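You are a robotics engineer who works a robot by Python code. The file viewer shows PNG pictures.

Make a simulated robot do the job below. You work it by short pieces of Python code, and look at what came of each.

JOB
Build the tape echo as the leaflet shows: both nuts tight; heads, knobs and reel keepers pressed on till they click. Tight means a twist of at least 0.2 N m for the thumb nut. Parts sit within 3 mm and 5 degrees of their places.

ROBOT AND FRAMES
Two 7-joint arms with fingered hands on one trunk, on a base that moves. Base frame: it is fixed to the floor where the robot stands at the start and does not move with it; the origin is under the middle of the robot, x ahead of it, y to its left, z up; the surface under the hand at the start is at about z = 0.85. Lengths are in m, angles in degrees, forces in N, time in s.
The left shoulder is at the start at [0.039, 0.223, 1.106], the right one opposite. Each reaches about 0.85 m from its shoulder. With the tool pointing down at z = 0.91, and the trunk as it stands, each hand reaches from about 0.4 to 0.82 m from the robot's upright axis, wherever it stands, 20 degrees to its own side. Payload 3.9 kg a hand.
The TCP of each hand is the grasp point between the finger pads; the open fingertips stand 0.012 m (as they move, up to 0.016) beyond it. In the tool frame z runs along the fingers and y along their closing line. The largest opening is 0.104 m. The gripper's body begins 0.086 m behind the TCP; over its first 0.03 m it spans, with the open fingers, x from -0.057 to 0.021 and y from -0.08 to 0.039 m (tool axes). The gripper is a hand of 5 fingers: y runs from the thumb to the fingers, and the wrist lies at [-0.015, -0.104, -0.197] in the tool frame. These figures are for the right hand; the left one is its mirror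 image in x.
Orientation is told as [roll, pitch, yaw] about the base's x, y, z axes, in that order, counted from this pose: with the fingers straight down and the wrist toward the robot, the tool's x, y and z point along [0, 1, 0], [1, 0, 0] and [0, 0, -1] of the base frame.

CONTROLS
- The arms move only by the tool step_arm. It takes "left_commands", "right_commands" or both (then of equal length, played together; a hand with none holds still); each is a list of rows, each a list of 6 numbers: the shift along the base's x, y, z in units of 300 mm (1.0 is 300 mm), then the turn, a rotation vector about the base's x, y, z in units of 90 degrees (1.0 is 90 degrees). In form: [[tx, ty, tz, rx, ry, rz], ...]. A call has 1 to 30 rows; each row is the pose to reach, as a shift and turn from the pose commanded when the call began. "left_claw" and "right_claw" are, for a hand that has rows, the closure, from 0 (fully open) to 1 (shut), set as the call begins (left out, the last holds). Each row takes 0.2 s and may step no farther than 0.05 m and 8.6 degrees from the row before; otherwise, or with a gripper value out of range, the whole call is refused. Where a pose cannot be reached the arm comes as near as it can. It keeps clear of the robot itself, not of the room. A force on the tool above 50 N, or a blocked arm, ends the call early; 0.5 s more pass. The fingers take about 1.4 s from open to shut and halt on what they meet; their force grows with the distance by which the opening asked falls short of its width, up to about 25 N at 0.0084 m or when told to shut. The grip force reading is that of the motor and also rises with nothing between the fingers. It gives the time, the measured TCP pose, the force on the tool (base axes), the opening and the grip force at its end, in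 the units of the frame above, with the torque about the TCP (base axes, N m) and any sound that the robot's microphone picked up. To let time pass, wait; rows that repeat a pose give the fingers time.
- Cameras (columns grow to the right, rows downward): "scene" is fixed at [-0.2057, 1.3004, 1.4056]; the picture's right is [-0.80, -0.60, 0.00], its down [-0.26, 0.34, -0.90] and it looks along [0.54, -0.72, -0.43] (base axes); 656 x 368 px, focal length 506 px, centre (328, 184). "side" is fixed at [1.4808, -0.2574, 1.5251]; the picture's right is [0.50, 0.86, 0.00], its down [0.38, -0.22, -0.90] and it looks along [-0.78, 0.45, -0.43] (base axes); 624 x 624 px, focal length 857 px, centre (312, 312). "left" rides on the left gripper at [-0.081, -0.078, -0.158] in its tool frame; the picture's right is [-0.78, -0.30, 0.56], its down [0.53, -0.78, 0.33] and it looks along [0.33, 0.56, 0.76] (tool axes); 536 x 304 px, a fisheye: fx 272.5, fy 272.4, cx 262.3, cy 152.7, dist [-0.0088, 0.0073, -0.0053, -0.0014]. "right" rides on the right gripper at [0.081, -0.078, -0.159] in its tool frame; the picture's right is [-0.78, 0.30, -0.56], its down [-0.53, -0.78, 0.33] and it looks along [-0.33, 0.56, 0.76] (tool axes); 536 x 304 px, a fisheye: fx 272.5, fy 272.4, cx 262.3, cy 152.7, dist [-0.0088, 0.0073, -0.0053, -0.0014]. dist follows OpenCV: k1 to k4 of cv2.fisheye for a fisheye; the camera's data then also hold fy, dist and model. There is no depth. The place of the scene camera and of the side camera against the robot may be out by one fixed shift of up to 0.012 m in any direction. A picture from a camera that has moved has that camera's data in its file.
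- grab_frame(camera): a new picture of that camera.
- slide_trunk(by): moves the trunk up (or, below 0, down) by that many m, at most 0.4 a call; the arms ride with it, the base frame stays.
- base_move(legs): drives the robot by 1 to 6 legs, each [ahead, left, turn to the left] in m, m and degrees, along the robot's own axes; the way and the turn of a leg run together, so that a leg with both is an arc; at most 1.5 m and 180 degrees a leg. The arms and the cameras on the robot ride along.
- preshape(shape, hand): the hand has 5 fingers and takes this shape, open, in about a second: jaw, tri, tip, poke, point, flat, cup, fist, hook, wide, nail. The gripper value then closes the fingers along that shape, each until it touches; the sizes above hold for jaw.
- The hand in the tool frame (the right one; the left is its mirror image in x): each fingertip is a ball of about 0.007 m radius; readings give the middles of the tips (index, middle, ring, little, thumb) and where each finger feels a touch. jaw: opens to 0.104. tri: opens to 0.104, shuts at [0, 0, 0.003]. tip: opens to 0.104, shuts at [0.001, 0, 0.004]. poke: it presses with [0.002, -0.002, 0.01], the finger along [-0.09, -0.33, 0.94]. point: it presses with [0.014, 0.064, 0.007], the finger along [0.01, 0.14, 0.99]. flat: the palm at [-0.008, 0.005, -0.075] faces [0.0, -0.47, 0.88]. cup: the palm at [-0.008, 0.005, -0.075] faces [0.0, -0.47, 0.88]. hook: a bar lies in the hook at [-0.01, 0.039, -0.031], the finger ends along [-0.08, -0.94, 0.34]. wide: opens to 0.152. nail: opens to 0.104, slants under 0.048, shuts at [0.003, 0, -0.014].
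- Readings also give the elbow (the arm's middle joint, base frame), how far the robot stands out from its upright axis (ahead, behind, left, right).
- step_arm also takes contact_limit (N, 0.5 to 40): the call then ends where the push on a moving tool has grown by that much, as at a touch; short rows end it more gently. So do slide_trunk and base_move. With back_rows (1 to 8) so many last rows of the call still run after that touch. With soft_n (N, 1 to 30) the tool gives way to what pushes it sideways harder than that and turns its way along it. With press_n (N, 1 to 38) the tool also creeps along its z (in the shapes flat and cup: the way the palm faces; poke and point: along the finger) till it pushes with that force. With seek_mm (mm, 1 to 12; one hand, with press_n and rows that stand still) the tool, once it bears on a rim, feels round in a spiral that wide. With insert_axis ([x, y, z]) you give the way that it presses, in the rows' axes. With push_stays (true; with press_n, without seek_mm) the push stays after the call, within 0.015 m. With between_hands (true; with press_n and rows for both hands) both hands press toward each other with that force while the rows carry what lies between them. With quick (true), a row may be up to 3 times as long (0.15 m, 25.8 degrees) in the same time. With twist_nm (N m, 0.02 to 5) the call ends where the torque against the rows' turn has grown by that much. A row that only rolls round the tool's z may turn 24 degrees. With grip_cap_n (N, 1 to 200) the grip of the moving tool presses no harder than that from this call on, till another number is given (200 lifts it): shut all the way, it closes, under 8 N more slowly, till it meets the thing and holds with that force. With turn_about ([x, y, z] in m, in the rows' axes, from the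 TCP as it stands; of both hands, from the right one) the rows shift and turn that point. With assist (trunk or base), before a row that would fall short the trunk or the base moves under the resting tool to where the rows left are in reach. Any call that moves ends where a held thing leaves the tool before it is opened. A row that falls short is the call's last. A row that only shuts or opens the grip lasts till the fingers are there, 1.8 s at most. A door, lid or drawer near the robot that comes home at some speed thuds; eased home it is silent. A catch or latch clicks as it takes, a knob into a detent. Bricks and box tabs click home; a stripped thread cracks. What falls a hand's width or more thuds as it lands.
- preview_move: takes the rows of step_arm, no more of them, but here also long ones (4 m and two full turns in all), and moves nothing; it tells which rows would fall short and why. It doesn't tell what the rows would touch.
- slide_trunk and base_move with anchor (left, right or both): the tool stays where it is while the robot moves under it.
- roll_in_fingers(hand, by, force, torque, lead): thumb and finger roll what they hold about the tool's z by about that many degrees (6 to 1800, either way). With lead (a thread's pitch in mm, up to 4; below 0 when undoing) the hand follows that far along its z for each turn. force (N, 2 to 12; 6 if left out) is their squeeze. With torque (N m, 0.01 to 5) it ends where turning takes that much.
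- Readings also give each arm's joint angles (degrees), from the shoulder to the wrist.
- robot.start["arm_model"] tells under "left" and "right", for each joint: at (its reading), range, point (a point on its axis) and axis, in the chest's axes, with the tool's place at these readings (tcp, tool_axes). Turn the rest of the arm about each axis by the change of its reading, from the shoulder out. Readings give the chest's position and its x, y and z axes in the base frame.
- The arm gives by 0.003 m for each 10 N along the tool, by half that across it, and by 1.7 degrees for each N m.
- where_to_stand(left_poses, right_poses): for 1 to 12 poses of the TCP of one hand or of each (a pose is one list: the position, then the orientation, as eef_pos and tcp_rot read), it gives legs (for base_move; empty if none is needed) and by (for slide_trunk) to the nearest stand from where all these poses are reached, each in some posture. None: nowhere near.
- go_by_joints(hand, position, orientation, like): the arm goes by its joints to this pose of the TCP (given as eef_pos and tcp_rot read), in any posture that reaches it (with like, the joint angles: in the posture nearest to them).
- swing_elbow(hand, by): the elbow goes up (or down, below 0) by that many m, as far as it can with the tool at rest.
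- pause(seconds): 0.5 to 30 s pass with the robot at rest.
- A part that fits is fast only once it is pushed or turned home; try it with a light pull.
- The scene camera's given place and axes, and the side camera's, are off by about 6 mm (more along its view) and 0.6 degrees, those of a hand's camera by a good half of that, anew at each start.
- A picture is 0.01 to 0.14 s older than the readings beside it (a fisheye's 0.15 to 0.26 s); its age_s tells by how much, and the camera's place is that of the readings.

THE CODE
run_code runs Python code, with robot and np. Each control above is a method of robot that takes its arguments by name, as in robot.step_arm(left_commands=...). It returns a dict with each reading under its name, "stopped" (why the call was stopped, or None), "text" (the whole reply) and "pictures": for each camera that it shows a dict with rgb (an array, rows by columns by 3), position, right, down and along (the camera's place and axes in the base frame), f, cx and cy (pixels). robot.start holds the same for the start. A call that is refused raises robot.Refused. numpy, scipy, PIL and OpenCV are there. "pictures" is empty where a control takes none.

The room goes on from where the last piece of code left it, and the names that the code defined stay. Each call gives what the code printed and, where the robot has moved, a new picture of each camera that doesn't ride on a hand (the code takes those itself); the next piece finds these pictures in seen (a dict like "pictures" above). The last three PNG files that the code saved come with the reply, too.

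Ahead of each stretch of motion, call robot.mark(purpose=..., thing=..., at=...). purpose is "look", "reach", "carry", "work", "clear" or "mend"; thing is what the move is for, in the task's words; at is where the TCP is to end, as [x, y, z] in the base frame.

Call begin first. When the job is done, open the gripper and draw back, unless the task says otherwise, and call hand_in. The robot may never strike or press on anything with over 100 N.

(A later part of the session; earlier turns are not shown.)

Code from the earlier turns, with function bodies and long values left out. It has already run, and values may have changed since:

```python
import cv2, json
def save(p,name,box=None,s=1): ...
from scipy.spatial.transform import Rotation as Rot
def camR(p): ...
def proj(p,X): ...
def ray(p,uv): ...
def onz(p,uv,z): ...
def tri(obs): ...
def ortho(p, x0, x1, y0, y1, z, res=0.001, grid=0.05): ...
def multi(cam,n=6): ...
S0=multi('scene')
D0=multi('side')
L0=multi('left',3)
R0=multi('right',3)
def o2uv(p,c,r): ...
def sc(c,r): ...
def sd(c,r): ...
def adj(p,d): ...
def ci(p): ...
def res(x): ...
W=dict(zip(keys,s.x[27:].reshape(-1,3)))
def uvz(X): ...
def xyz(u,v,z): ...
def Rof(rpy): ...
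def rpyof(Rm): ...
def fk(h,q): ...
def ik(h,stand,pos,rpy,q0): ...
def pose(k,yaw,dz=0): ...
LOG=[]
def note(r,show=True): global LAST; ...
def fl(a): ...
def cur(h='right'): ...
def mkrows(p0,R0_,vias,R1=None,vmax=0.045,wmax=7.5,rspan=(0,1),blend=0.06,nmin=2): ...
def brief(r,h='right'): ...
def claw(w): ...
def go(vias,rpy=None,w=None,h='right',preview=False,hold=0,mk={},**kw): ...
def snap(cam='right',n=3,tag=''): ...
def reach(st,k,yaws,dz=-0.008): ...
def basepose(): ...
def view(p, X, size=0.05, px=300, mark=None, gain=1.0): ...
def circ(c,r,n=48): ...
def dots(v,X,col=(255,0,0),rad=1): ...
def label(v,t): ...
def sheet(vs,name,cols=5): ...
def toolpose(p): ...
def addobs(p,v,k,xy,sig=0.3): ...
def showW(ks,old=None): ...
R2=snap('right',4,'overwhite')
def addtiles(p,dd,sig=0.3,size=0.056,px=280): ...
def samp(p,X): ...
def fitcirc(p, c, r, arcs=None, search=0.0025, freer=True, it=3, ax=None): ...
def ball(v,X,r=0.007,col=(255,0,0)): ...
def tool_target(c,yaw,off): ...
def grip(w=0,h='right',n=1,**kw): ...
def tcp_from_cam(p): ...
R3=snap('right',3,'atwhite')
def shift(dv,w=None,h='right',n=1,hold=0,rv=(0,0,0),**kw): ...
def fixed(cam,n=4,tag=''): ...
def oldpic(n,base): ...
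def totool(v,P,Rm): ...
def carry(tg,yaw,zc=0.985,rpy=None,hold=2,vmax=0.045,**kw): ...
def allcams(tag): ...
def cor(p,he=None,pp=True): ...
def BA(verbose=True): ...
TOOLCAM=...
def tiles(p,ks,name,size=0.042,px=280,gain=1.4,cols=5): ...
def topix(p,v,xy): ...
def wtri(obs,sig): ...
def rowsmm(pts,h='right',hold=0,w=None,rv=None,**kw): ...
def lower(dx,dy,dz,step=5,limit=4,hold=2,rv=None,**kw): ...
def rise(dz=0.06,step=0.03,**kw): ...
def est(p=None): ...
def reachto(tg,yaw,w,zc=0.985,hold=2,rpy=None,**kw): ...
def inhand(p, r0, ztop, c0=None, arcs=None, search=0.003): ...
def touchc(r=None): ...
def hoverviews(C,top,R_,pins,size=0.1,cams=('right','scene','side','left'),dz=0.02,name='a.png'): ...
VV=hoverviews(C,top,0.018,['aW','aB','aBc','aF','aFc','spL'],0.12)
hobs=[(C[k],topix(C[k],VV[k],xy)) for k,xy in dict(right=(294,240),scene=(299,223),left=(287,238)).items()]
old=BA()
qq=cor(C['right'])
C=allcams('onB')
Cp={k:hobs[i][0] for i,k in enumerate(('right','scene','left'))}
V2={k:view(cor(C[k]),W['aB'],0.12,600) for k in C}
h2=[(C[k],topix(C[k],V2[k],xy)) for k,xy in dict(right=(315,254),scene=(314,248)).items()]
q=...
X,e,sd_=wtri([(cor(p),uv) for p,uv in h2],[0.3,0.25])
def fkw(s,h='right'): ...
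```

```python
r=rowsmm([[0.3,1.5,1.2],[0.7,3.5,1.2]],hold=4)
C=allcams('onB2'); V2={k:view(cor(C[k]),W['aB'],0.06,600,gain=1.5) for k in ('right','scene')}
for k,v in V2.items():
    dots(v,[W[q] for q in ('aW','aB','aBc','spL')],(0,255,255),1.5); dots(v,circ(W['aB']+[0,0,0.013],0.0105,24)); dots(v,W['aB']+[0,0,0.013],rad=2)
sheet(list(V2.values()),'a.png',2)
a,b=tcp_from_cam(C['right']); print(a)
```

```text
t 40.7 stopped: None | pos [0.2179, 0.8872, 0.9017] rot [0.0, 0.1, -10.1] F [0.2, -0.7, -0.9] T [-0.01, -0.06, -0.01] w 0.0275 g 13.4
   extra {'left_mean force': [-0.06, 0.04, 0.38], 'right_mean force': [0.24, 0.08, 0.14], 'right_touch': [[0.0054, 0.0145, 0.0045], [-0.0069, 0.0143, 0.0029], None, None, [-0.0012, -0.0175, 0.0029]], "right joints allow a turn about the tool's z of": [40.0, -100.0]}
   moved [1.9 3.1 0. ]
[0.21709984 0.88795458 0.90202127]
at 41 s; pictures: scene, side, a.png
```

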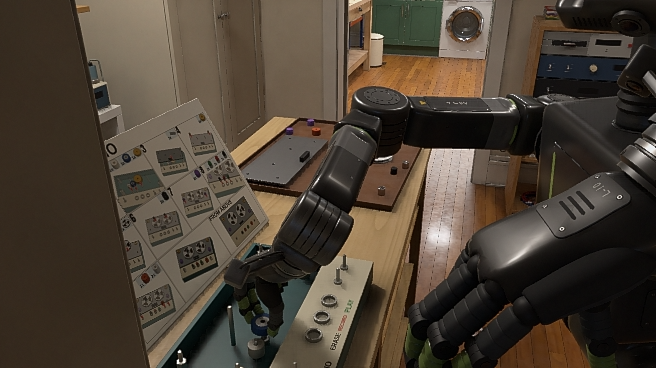

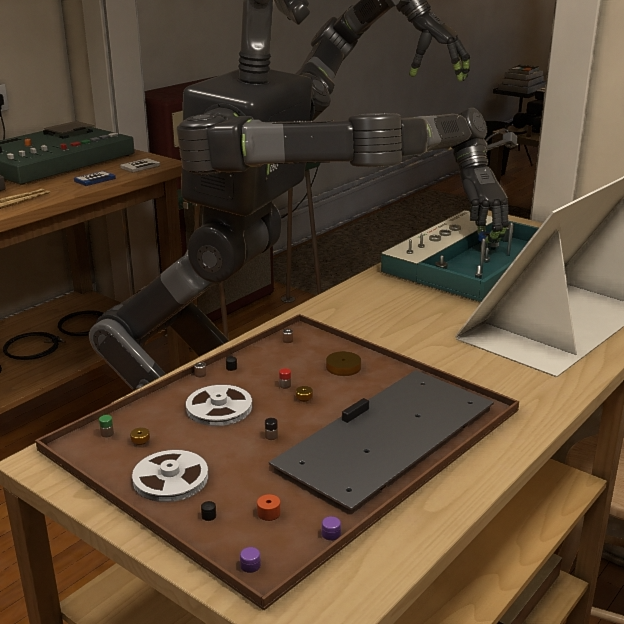

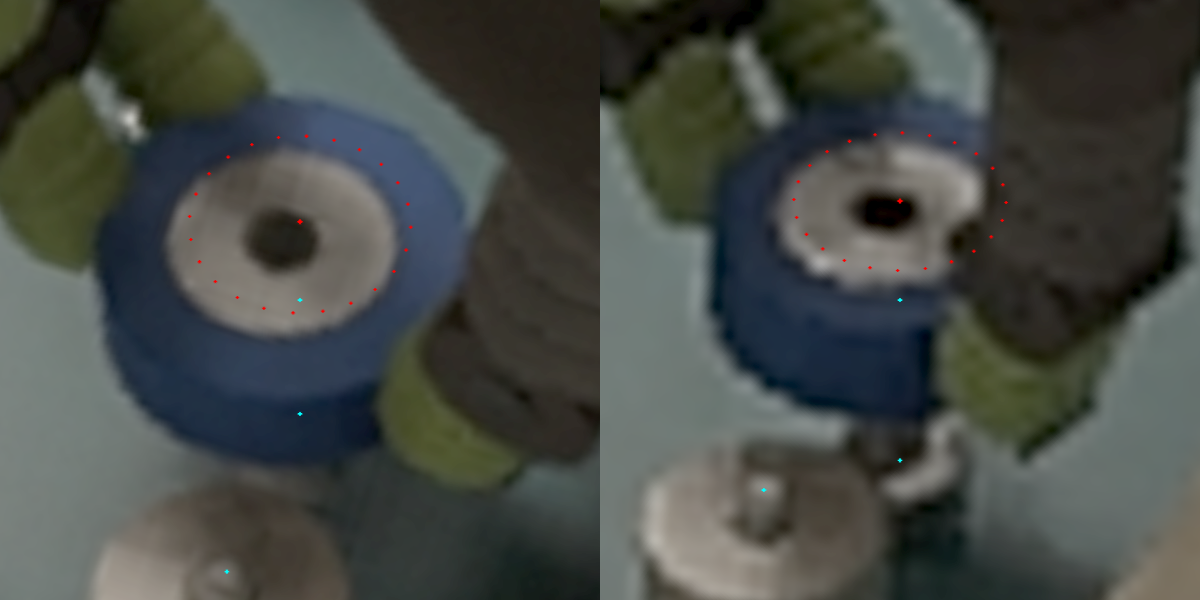

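```python
def seek(mm=3,force=6,h='right',n=2,**kw):
    p0=cur(h)[0]; r=note(robot.step_arm(**{h+'_commands':[[0.]*6]*n},press_n=force,seek_mm=mm,**kw)); brief(r,h); print('   moved',np.round((cur(h)[0]-p0)*1000,1),'touch',touchc(r)); return r
print('hole px now',topix(C['right'],V2['right'],(282,240)))
r=seek(3,6)
C=allcams('onB3')
sheet([view(cor(C[k]),W['aB'],0.12,600,gain=1.5) for k in ('right','scene')],'a.png',2)
```

```text
hole px now [265.43463076 198.91184951]
t 60.9 stopped: None | pos [0.2182, 0.8856, 0.8798] rot [0.1, 0.0, -10.4] F [1.9, 0.9, 4.9] T [0.02, -0.01, -0.02] w 0.0279 g 13.0
   extra {'left_mean force': [0.04, 0.06, -0.02], 'right_mean force': [-0.04, -0.99, 3.71], 'right_touch': [[0.0064, 0.0155, 0.0029], [-0.0071, 0.0153, 0.004], None, None, [-0.0009, -0.0179, 0.003]], "right joints allow a turn about the tool's z of": [40.0, -100.0], 'the right tool went since the first touch': [-0.0001, -0.0015, -0.0006]}
   moved [  0.3  -1.6 -21.9] touch [-0.1 -0.6 17.3  3.3]
at 61 s; pictures: scene, side, a.png
```

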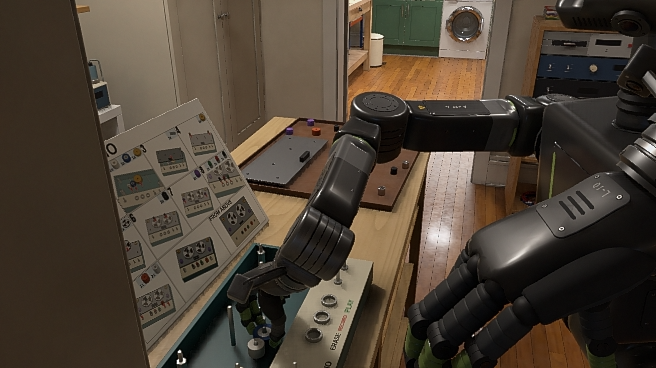

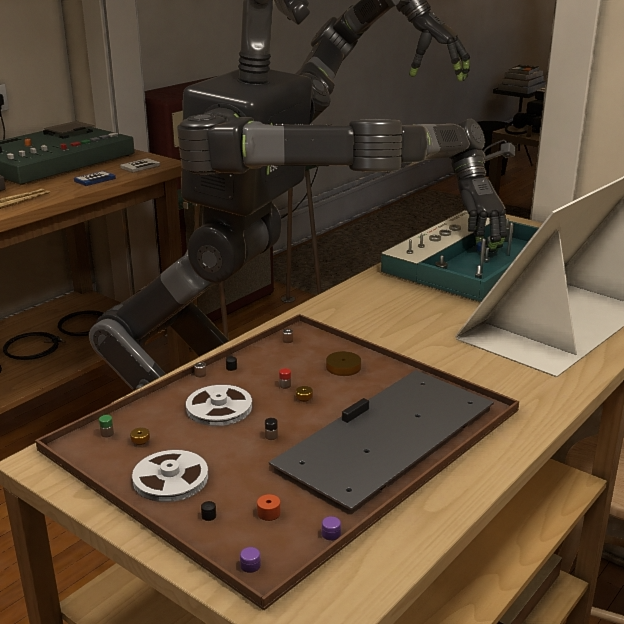

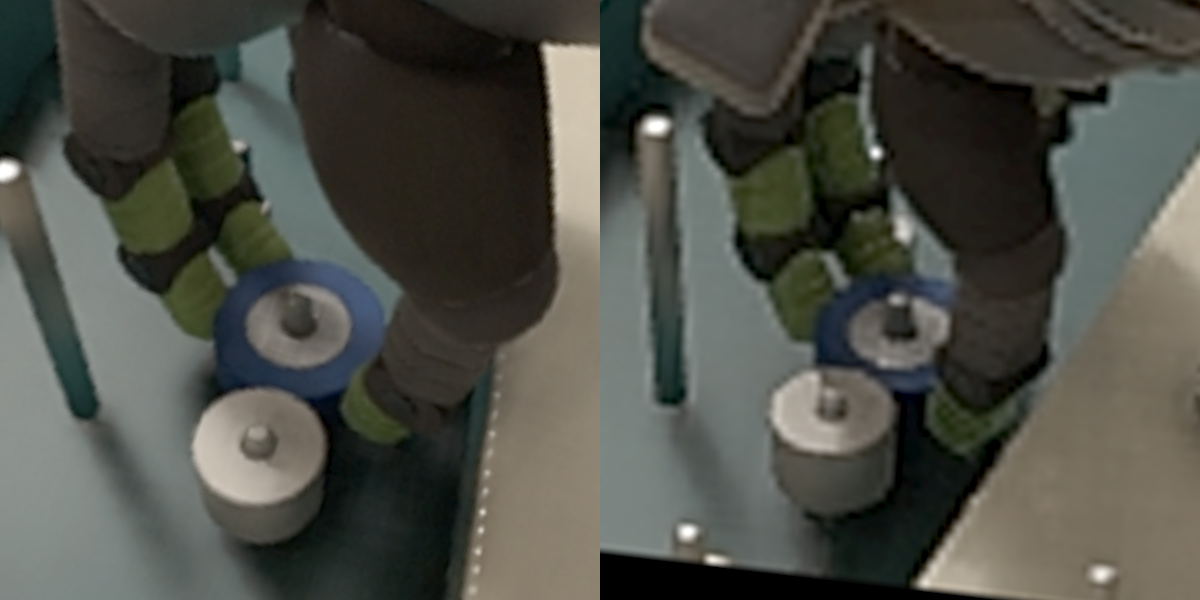

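```python
robot.mark(purpose='clear',thing='blue wheel',at=fl(cur()[0]+[0,0,0.07]))
r=rowsmm([[0.5,0.3,1]],w=0.040,hold=2); print(r['right_fingertips'])
r=rise(0.07,0.024)
tg=tool_target(np.r_[W['fly'][:2],0.8675],10,[0,-0.001,0])
robot.mark(purpose='reach',thing='flywheel',at=fl(tg))
r=reachto(tg,10,0.076,zc=0.975,hold=3)
p=snap('right',3,'atfly'); print(np.round((est(p)-tg)*1000,1))
t,v=inhand(p,0.028,W['fly'][2],W['fly']); 
S=fixed('scene'); sheet([v,view(cor(S),W['aB'],0.12,500,gain=1.5)],'a.png',2)
```

```text
t 62.0 stopped: None | pos [0.2183, 0.8847, 0.8777] rot [-0.1, 0.1, -10.2] F [2.4, -1.1, -0.4] T [-0.03, 0.03, -0.02] w 0.0385 g 0.1
   extra {'left_mean force': [-0.16, -0.27, 0.05], 'right_mean force': [1.48, -0.15, 1.48], 'right_touch': [None, None, None, None, [-0.0039, -0.0426, -0.0181]], "right joints allow a turn about the tool's z of": [40.0, -100.0]}
   moved [ 0.1 -0.9 -2.1]
[[0.0087, 0.0262, 0.0031], [-0.0085, 0.0266, 0.0041], [-0.0248, -0.0067, -0.0616], [-0.0356, -0.0071, -0.0667], [0.0002, -0.0276, 0.0028]]
t 63.2 stopped: None | pos [0.2157, 0.8858, 0.9485] rot [0.0, 0.2, -10.1] F [-0.6, -0.5, 0.6] T [-0.02, 0.01, 0.0] w 0.0409 g 0.1
   extra {"right joints allow a turn about the tool's z of": [40.0, -100.0]}
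t 68.1 stopped: None | pos [0.4698, 0.3799, 0.8689] rot [0.2, -0.1, 9.9] F [0.8, -0.2, -0.3] T [-0.03, 0.01, -0.01] w 0.0754 g 0.1
   extra {'left_mean force': [0.15, 0.19, 0.09], 'right_mean force': [0.1, 0.13, 0.01], "right joints allow a turn about the tool's z of": [320.0, -30.0]}
[0.6 0.6 0.6]
top centre [0.4673 0.3806 0.8683] r 27.70 e 0.03 in tool [ 1.3 -1.4 -1. ]
at 68 s; pictures: scene, side, a.png
```

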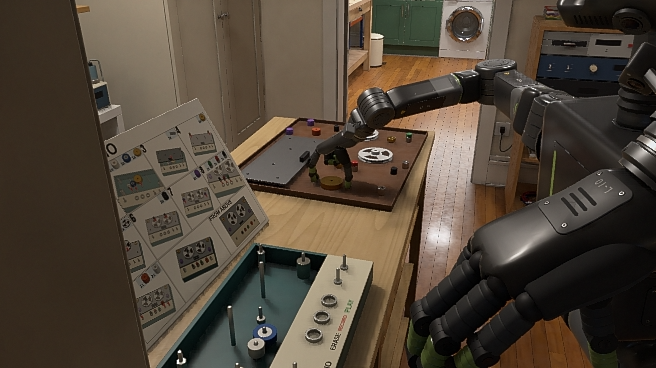

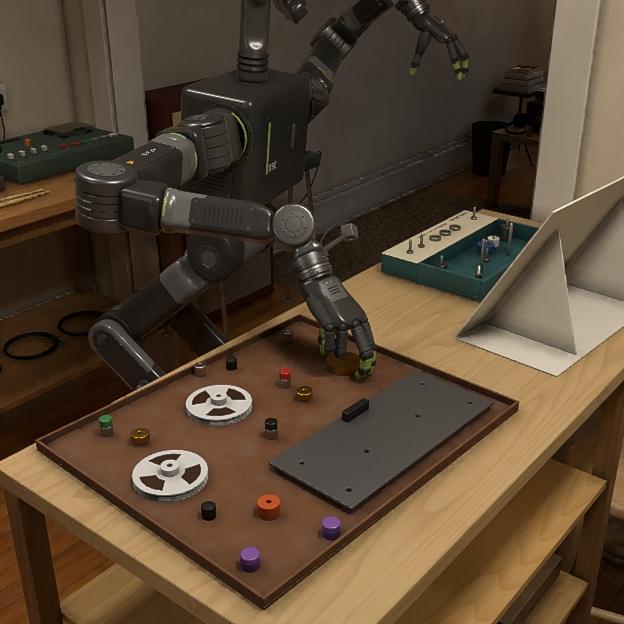

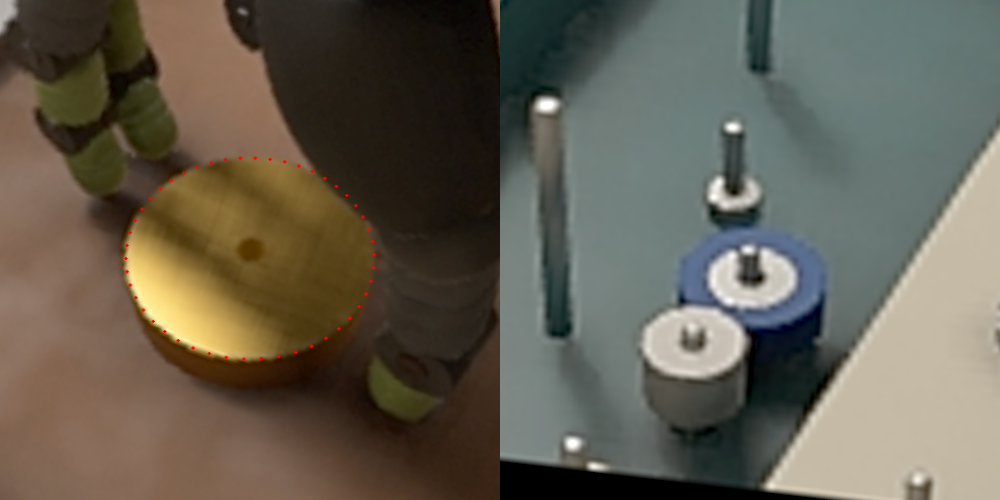

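```python
Rt=cur()[1]
r=shift(Rt@np.array([0.0008,0,0.0005]),w=0,hold=4,grip_cap_n=17); print(r['right_fingertips'],touchc(r))
p=snap('right',3,'gripfly'); t,v=inhand(p,0.028,W['fly'][2],W['fly'])
assert r['right_gripper_force']>10 and touchc(r) is not None
tg=tool_target(np.r_[W['aF'][:2],0.935],40,[t[0],t[1],0])
robot.mark(purpose='carry',thing='flywheel',at=fl(np.r_[W['aF'][:2],0.883]))
r=carry(tg,40,zc=0.995,hold=5); print(touchc(r),r['right_joint angles'])
C=allcams('hovF'); P_=est(C['right']); print(np.round((P_-tg)*1000,1))
top=P_+cur()[1]@t
VV=hoverviews(C,top,0.028,['aW','aB','aF','aFc','spL','spR'],0.14)
tiles(C['right'],['aW','aB','aFc','spL','gL','gLc','sK','sR','tL','kL'],'b.png')
```

```text
t 70.4 stopped: None | pos [0.4698, 0.3798, 0.8688] rot [0.2, -0.1, 9.9] F [0.1, -0.3, 0.3] T [0.02, 0.0, -0.01] w 0.0442 g 17.1
   extra {'left_mean force': [-0.27, 0.1, -0.03], 'right_mean force': [-0.07, -0.1, -0.02], 'right_touch': [[0.0091, 0.0242, 0.0045], [-0.0097, 0.0236, 0.0045], None, None, [0.0, -0.0278, 0.0031]], "right joints allow a turn about the tool's z of": [320.0, -30.0]}
[[0.0092, 0.0286, 0.0038], [-0.0083, 0.0295, 0.004], [-0.0251, -0.0062, -0.0632], [-0.0363, -0.0076, -0.0689], [-0.0002, -0.033, 0.0029]] [ 0.5 -1.1 26.7  4. ]
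top centre [0.4676 0.3793 0.8683] r 27.48 e 0.07 in tool [-0.  -1.4 -1.1]
t 75.8 stopped: None | pos [0.2539, 0.8541, 0.9313] rot [-0.4, 0.1, 40.1] F [-1.0, -0.5, -3.3] T [0.01, 0.0, -0.01] w 0.0437 g 17.0
   extra {'left_mean force': [-0.13, -0.01, -0.13], 'right_mean force': [0.28, 0.13, -2.99], 'right_touch': [[0.009, 0.0242, 0.004], [-0.0093, 0.0233, 0.0042], None, None, [0.0001, -0.0275, 0.0034]], "right joints allow a turn about the tool's z of": [110.0, -50.0]}
[ 1.1 -1.1 26.5  3.9] [103.6, 16.7, -96.1, 94.8, -119.0, 76.5, -101.1]
[-0.  -1.5 -3.9]
at 76 s; pictures: scene, side, a.png, b.png
```

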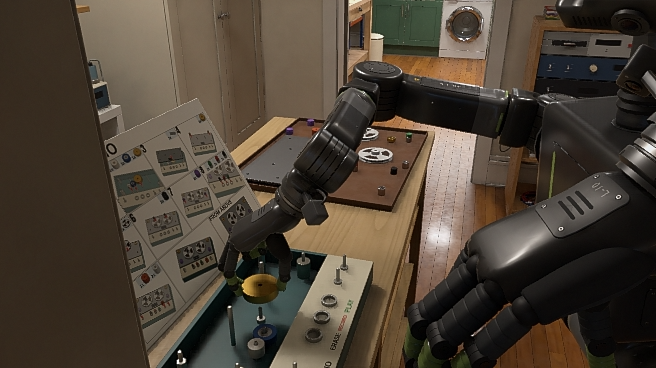

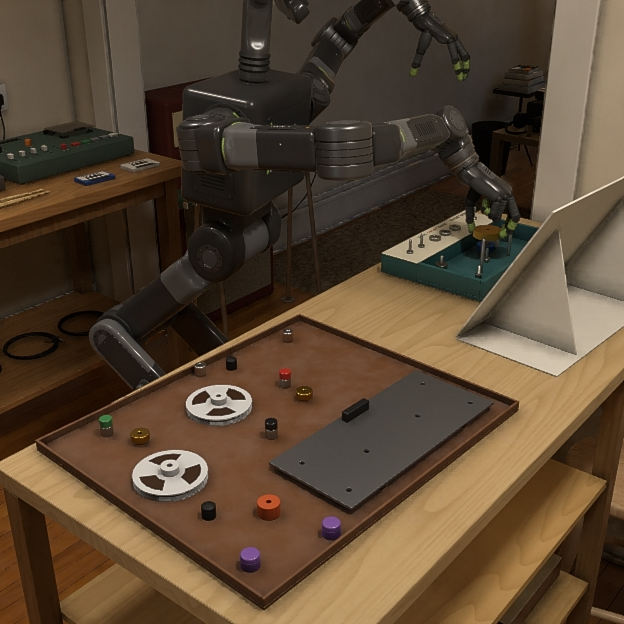

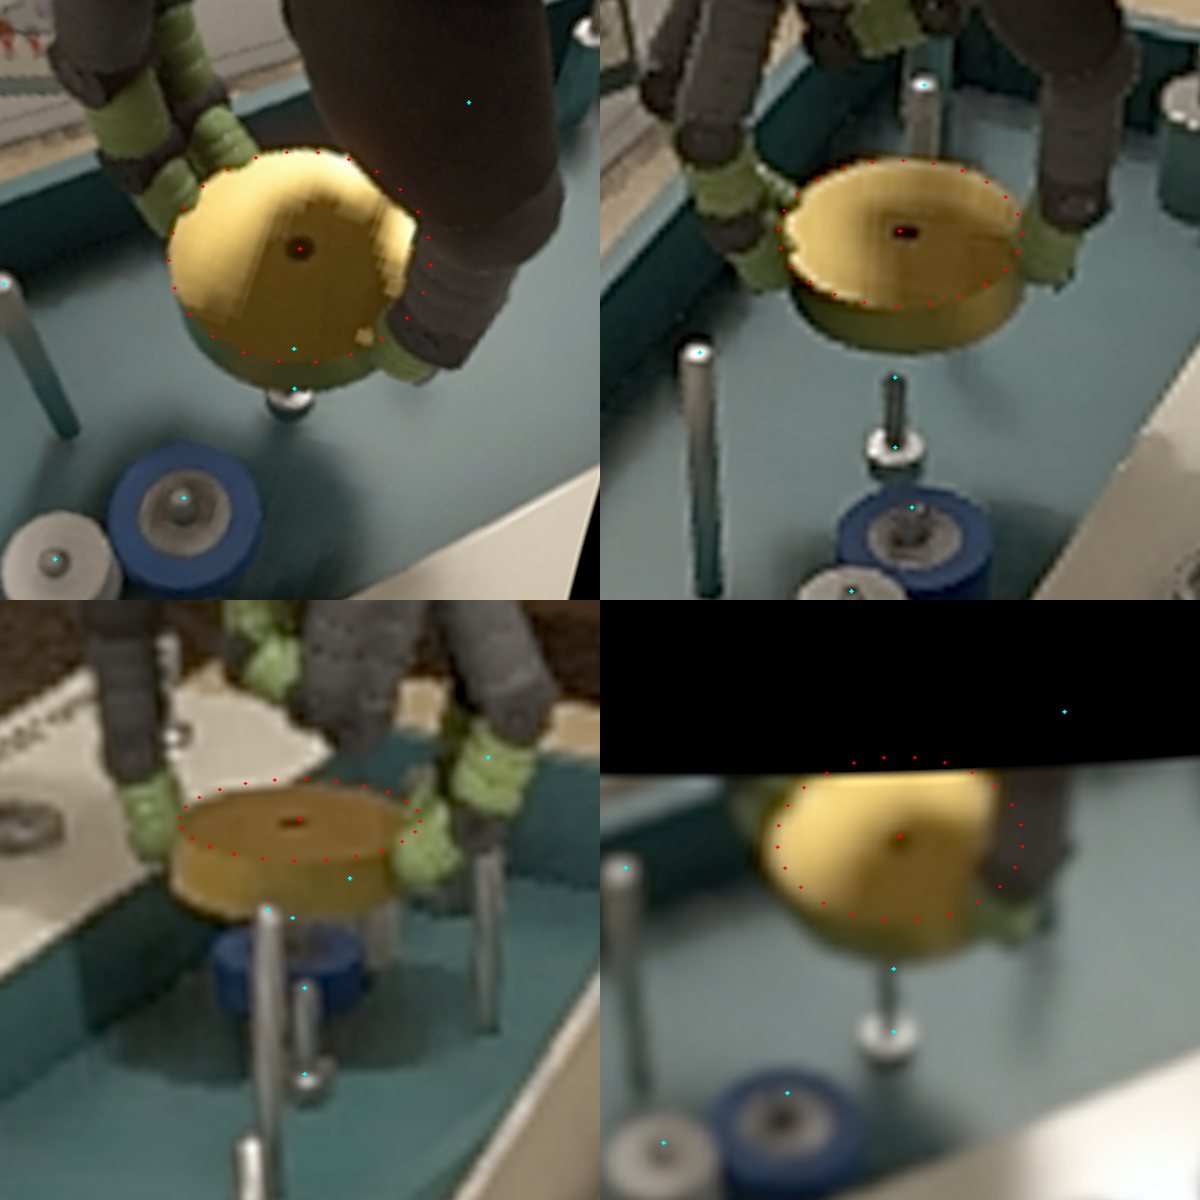

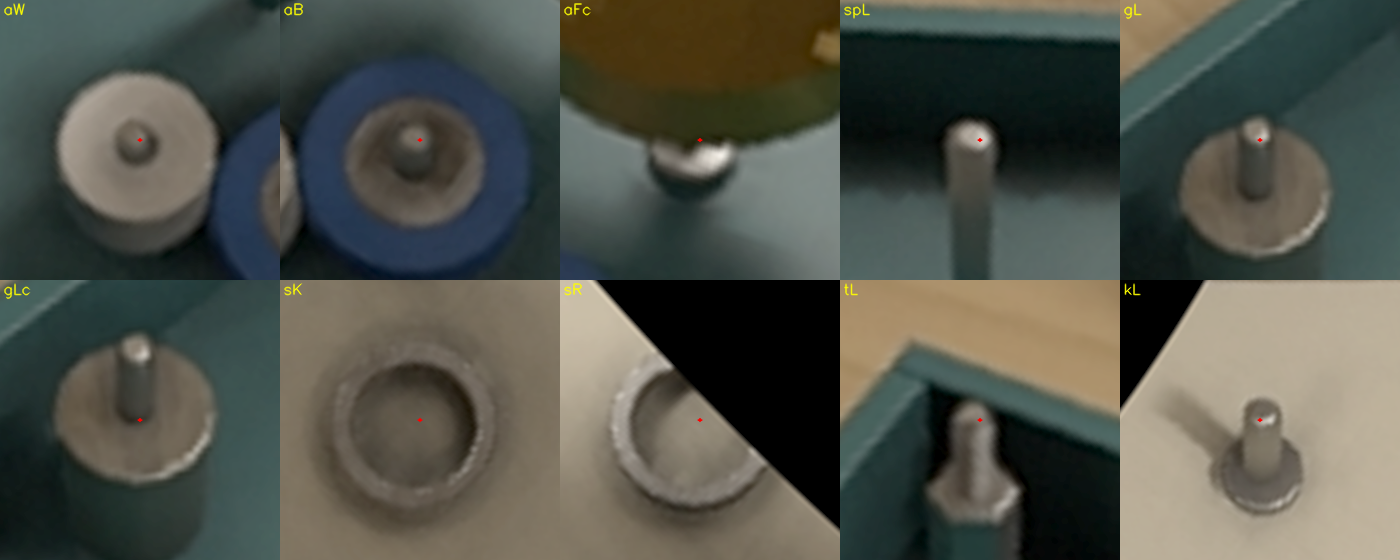

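```python
hobs=[(C[k],topix(C[k],VV[k],xy)) for k,xy in dict(right=(300,248),scene=(305,232),side=(292,222),left=(297,241)).items()]
addtiles(C['right'],dict(aW=(136,139),aB=(134,141),aFc=(132,142),spL=(131,140),gL=(137,134),gLc=(135,134),sK=(133,141),sR=(133,145),tL=(132,140),kL=(142,136)),0.3,0.042)
for k,xy in dict(spL=(20,271),aFc=(287,438),aB=(180,498),aW=(60,547)).items(): addobs(C['left'],VV['left'],k,xy,0.4)
old=BA(); showW(['aW','aB','aF','aFc','spL','spR','gL','tL'],old)
X,e,sd_=wtri([(cor(p),uv) for p,uv in hobs],[0.3,0.25,0.4,0.5]); print(X,e,sd_,'offset',np.round((W['aF']-X)*1000,2))
def handonly(p,uv,pin,zs):
    q=cor(TOOLCAM['right']); qq=cor(p)
    for z in zs:
        T=onz(q,uv,z); Xh=qq['position']+ray(qq,uv)*np.linalg.norm(T-q['position']); print('  tool',np.round(T*1000,1),np.round(Xh,4),'offset',np.round((pin-Xh)*1000,2))
handonly(C['right'],hobs[0][1],W['aF'],(-0.002,-0.001,0))
```

```text
cams mm [[-2.6, -3.9, 5.1], [-5.3, -6.5, 0.3], [-2.7, 3.1, -1.3], [0.3, -0.6, -0.6]] deg [[-0.07, -0.01, 0.28], [0.2, 0.14, 0.03], [-0.12, -0.23, 0.06], [0.1, 0.43, 0.02]]
[('s', 0.23, [-0.0, -0.0, 0.0]), ('s', 0.22, [-0.0, 0.0, 0.0]), ('rstart', 0.25, [-0.5, -0.3, 0.4]), ('lstart', 0.29, [0.4, 0.6, -0.0]), ('rstand', 0.12, [-0.2, -0.7, -0.1]), ('lstand', 0.23, [0.9, -0.9, 0.1]), ('roverwhite', 0.08, [-0.9, -0.7, -0.9]), ('rhovW', 0.13, [0.9, 1.0, -0.4]), ('lhovW', 0.07, [-0.4, 0.0, -0.3]), ('ratwhite', 0.04, [0.1, 0.1, 0.4]), ('rhovB', 0.15, [-0.3, 0.6, -0.9]), ('lhovB', 0.15, [0.1, -0.3, 0.2]), ('rhovF', 0.15, [-0.2, -0.5, 0.4]), ('lhovF', 0.15, [0.1, -0.3, 0.2])]
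aW [0.2051 0.9138 0.8895] uv [0.5053 0.7885] [-0.1  0.3 -0.2]
aB [0.2162 0.8849 0.8896] uv [0.5058 0.7576] [-0.1  0.3 -0.2]
aF [0.2528 0.8555 0.8896] uv [0.5301 0.7175] [-0.1  0.3 -0.2]
aFc [0.2528 0.8555 0.868 ] uv [0.5301 0.7175] [-0.1  0.3 -0.1]
spL [0.2503 0.9168 0.9323] uv [0.5488 0.7759] [-0.3  0.6  0.2]
spR [0.292  0.8086 0.9323] uv [0.5509 0.66  ] [-0.2  0.4  0.2]
gL [0.18   0.9722 0.9103] uv [0.5016 0.852 ] [-0.3  0.5  0.3]
tL [0.2554 1.0046 0.9121] uv [0.5836 0.8566] [-0.5  0.4  0.2]
[0.25307409 0.8527184  0.93183023] [[-0.4, 0.25], [-0.39, -0.46], [0.49, 0.07], [0.33, -0.12]] [0.39 0.21 0.46] offset [ -0.3    2.82 -42.18]
  tool [-0.1 -2.1 -2. ] [0.2522 0.8529 0.9335] offset [  0.57   2.65 -43.88]
  tool [-0.6 -1.6 -1. ] [0.2529 0.8528 0.9325] offset [ -0.17   2.74 -42.88]
  tool [-1.1 -1.1  0. ] [0.2537 0.8527 0.9315] offset [ -0.9    2.82 -41.88]
at 76 s; pictures: none, as the robot has not moved
```

```python
r=lower(-0.3,2.6,52,limit=5,hold=0)
C=allcams('onF')
sheet([view(cor(C[k]),W['aF'],0.14,600,gain=1.5) for k in ('right','scene')],'a.png',2)
```

```text
t 78.3 stopped: None | pos [0.2538, 0.8598, 0.8836] rot [-0.4, 0.0, 40.1] F [0.7, -0.9, 1.7] T [0.01, 0.0, 0.01] w 0.0436 g 17.5
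   extra {'right_touch': [[0.0089, 0.024, 0.0044], [-0.0087, 0.0243, 0.0046], None, None, [-0.0006, -0.0279, 0.0026]], "right joints allow a turn about the tool's z of": [110.0, -50.0]}
   moved [ -0.1   5.7 -47.7]
at 78 s; pictures: scene, side, a.png
```

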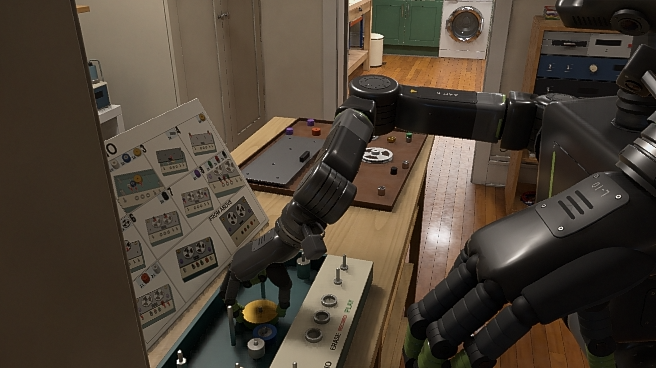

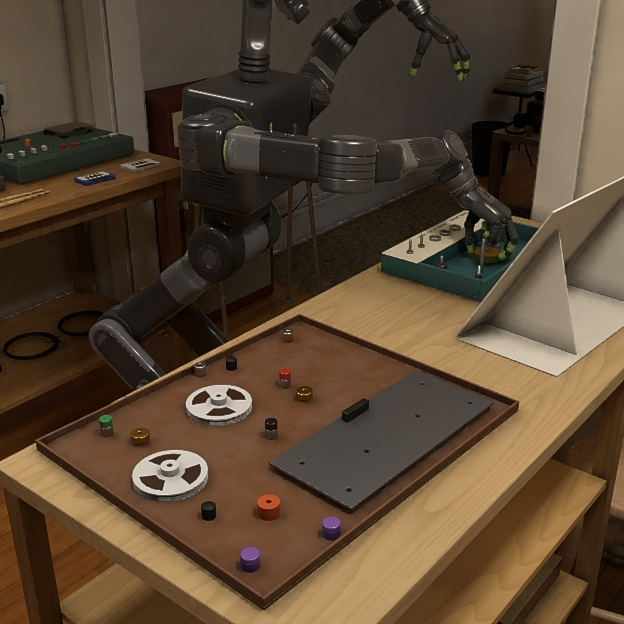

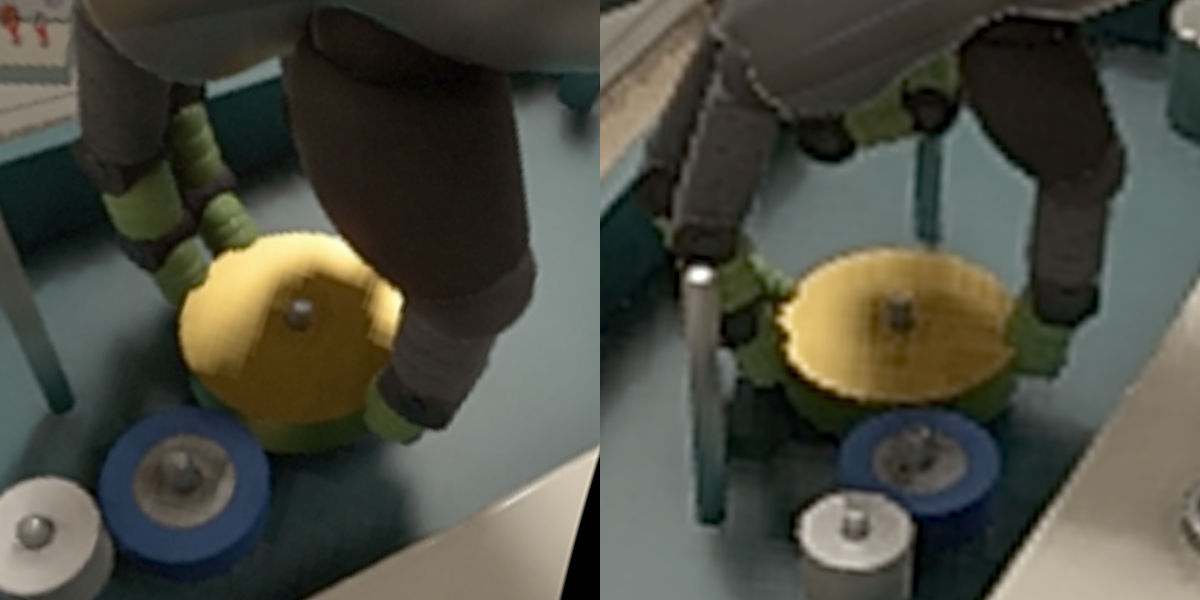

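```python
robot.mark(purpose='clear',thing='flywheel',at=fl(cur()[0]+[0,0,0.08]))
r=grip(0.063)
r=rise(0.08,0.027,hold=1)
S=fixed('scene'); Dn=fixed('side')
for k,r0 in (('aW',0.012),('aB',0.018),('aF',0.028)):
    for z in (0.880,0.882,0.884,0.886):
        c,r_,E,e=fitcirc(cor(S),np.r_[W[k][:2],z],r0,arcs=[(-80,80)] if k!='aB' else [(60,140),(220,300)]); print(k,z,np.round((c-W[k])[:2]*1000,1),round(r_*1000,1),end=' | ')
    print()
hd=W['handle']
vs=[view(cor(R2),hd,0.09,460,gain=1.8),view(cor(R0),hd,0.09,460,gain=1.8),view(cor(D0),hd,0.09,460,gain=1.8),view(cor(S0),hd,0.09,460,gain=1.8),view(cor(L0),hd,0.09,460,gain=1.8),view(cor(S),W['aB'],0.12,460,gain=1.5)]
sheet(vs,'a.png',3); VH=vs
vs=[view(cor(D0),W['h5'],0.12,600,gain=2.2),view(cor(S0),W['h2'],0.16,600,gain=2.2),view(cor(R3),W['h2'],0.12,600,gain=2),view(cor(R3),W['h6'],0.12,600,gain=2)]
sheet(vs,'b.png',2)
```

```text
t 80.7 stopped: None | pos [0.2534, 0.8577, 0.8835] rot [-0.4, 0.1, 40.1] F [1.2, 0.1, 0.2] T [0.01, -0.01, -0.03] w 0.0642 g 0.0
   extra {'left_mean force': [-0.02, 0.08, -0.01], 'right_mean force': [0.49, -0.11, -0.28], "right joints allow a turn about the tool's z of": [110.0, -50.0]}
   tips [[0.009, 0.0392, 0.0039], [-0.0092, 0.0389, 0.004], [-0.0253, -0.0067, -0.058], [-0.0363, -0.0075, -0.0623], [0.0004, -0.0404, 0.004]]
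t 81.9 stopped: None | pos [0.2536, 0.8574, 0.9621] rot [-0.4, 0.1, 40.1] F [-0.8, 0.0, 1.1] T [-0.02, 0.0, -0.01] w 0.0642 g 0.0
   extra {"right joints allow a turn about the tool's z of": [100.0, -50.0]}
aW 0.88 [0.1 0.2] 12.2 | aW 0.882 [ 2.6 -2.6] 11.9 | aW 0.884 [ 1.2 -1.2] 11.9 | aW 0.886 [-0.1  0. ] 11.8 | 
aB 0.88 [ 0.7 -1.4] 17.8 | aB 0.882 [-0.8  0. ] 17.8 | aB 0.884 [-2.3  1.5] 17.7 | aB 0.886 [-3.8  2.9] 17.7 | 
aF 0.88 [ 1.6 -1.6] 28.6 | aF 0.882 [ 0.2 -0.3] 28.3 | aF 0.884 [-1.3  1. ] 28.1 | aF 0.886 [-1.7  1.4] 27.1 |
at 82 s; pictures: scene, side, a.png, b.png
```

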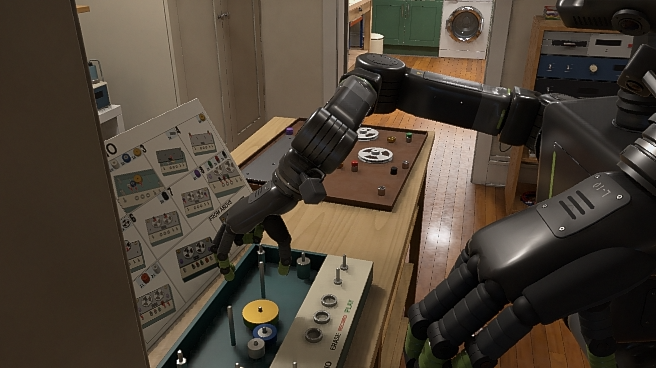

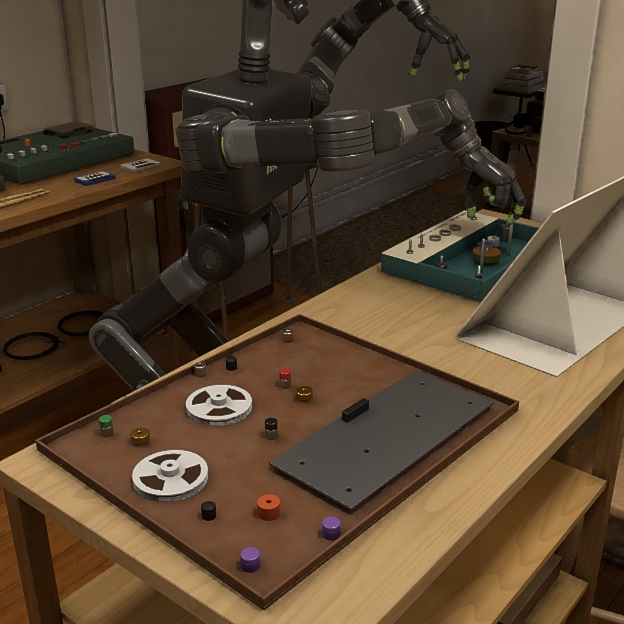

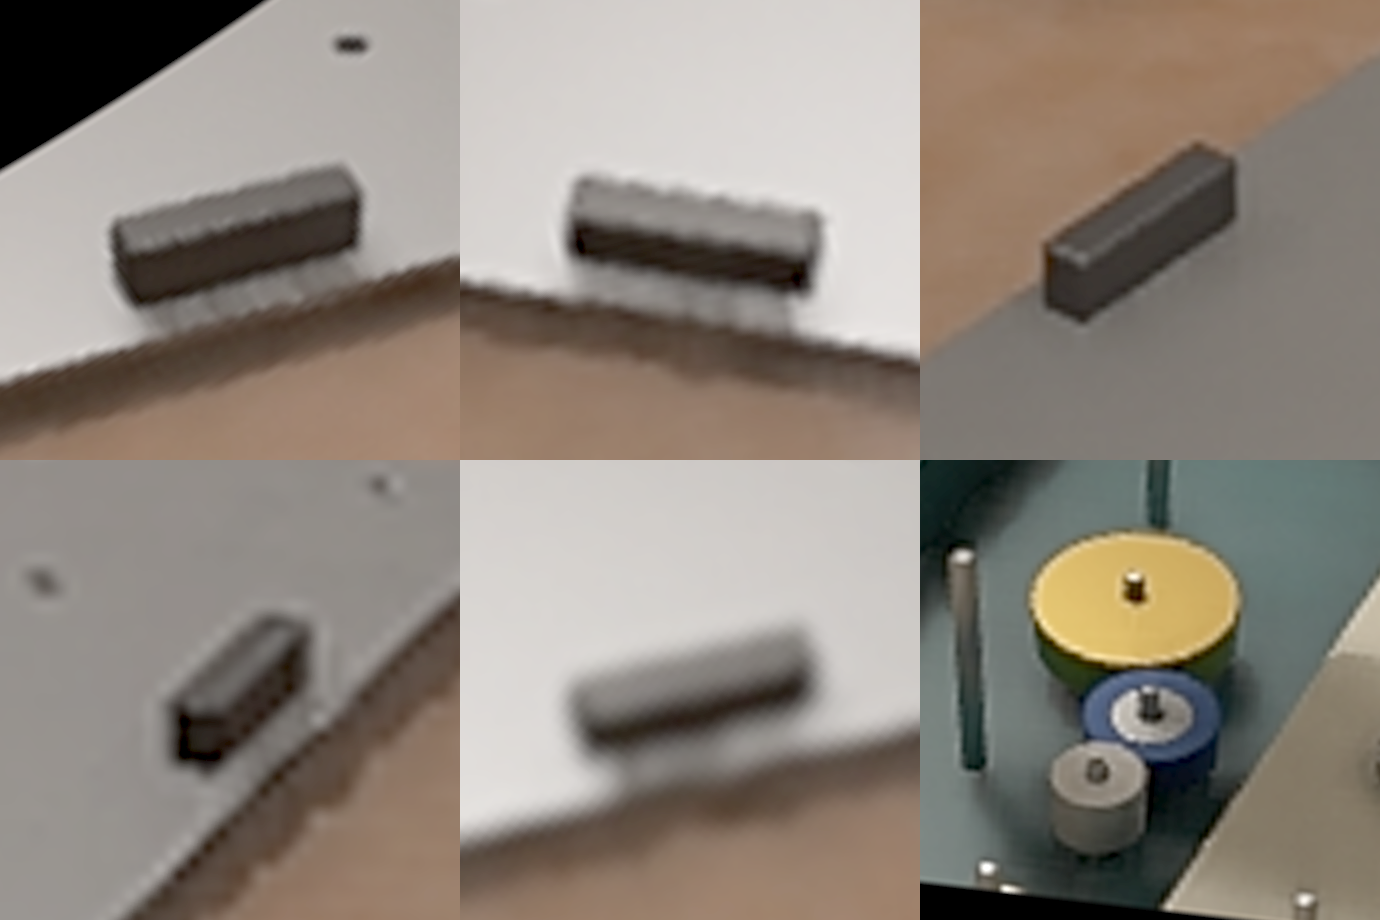

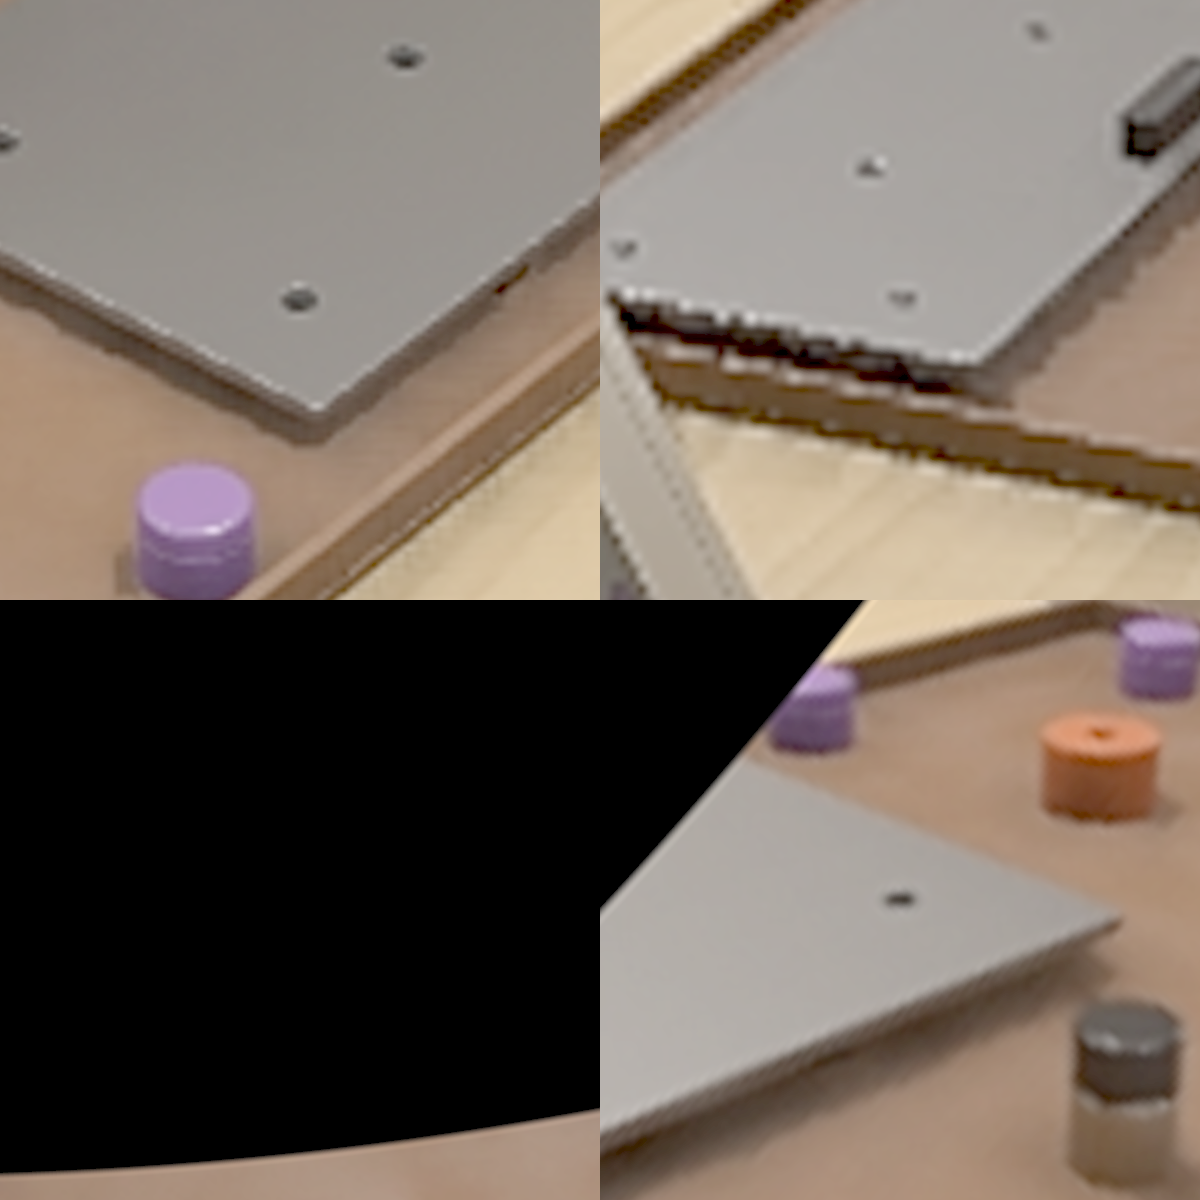

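```python
hc={'BL':[(0,(113,220)),(1,(120,175)),(2,(316,162))],'FL':[(0,(128,252)),(1,(108,215)),(2,(282,143))],'BR':[(0,(345,166)),(1,(364,212)),(2,(160,268))],'FR':[(0,(360,195)),(1,(352,255)),(2,(127,243))]}
HC={}
for k,ob in hc.items():
    X,e=tri([(VH[i],xy) for i,xy in ob]); HC[k]=X; print(k,np.round(X,4),np.abs(e).max())
Hh=np.array([W['h%d'%i] for i in range(1,7)]); pins=['tL','gL','spL','spR','tR','gR']; Pp=np.array([W[k] for k in pins])
def rigid2(A_,B_):
    a=A_[:,:2]-A_[:,:2].mean(0); b=B_[:,:2]-B_[:,:2].mean(0); th=np.arctan2((a[:,0]*b[:,1]-a[:,1]*b[:,0]).sum(),(a*b).sum())
    R2_=np.array([[np.cos(th),-np.sin(th)],[np.sin(th),np.cos(th)]]); return np.degrees(th),np.round((a@R2_.T-b)*1000,1)
print(rigid2(Hh,Pp))
dv=(Hh[0]+Hh[1])-(Hh[4]+Hh[5]); yawP=np.degrees(np.arctan2(dv[1],dv[0]))-90; print('plate yaw',yawP,'z',Hh[:,2].mean())
dv=(Pp[0]+Pp[1])-(Pp[4]+Pp[5]); yawC=np.degrees(np.arctan2(dv[1],dv[0]))-90; print('case yaw',yawC)
Rp=Rot.from_euler('z',yawP,degrees=True).as_matrix(); Op=(Hh[2]+Hh[3])/2
loc=lambda X:np.round((np.asarray(X)-Op)@Rp*1000,1)
print('holes',loc(Hh).tolist()); print({k:loc(v).tolist() for k,v in HC.items()})
Rc_=Rot.from_euler('z',yawC,degrees=True).as_matrix(); Oc=(Pp[2]+Pp[3])/2; print('pins',np.round((Pp-Oc)@Rc_*1000,1).tolist())
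def orthoR(p,O,Rm,ext,res=0.0003,gain=1.3):
    a=np.arange(ext[1],ext[0],-res); b=np.arange(ext[3],ext[2],-res)
    X=O+a[:,None,None]*Rm[:,0]+b[None,:,None]*Rm[:,1]; uv=proj(p,X).astype(np.float32)
    im=cv2.remap(p['rgb'],uv[...,0],uv[...,1],cv2.INTER_CUBIC); return (255*(im/255.)**(1/gain)).astype(np.uint8)
sheet([orthoR(cor(q),Op,Rp,(-0.1,0.11,-0.195,0.195)) for q in (R0,D0)],'a.png',1)
```

```text
BL [0.6094 0.3339 0.8813] 1.1
FL [0.6    0.3315 0.8812] 2.0
BR [0.6244 0.2876 0.8809] 4.2
FR [0.6142 0.2858 0.8812] 3.0
(np.float64(3.2034901666587494), array([[ 0.2, -0.4],
       [-0.4,  0.1],
       [ 0.2,  0.3],
       [ 0.1, -0.1],
       [-0.2,  0.2],
       [ 0.1, -0.1]]))
plate yaw 17.805833408089242 z 0.8663077097057036
case yaw 20.99266061106094
holes [[36.0, 137.7, 0.1], [-46.4, 135.1, 0.1], [0.0, 58.1, 0.0], [-0.0, -58.1, -0.0], [35.8, -137.7, 0.0], [-46.2, -134.8, 0.1]]
{'BL': [-62.0, 23.5, 15.1], 'FL': [-71.7, 24.1, 14.9], 'BR': [-61.9, -25.2, 14.6], 'FR': [-72.1, -23.8, 14.9]}
pins [[36.1, 138.1, -20.2], [-45.9, 134.9, -22.0], [-0.1, 57.9, 0.0], [0.1, -57.9, -0.0], [36.2, -138.0, -20.3], [-46.0, -134.7, -22.1]]
at 82 s; pictures: a.png
```

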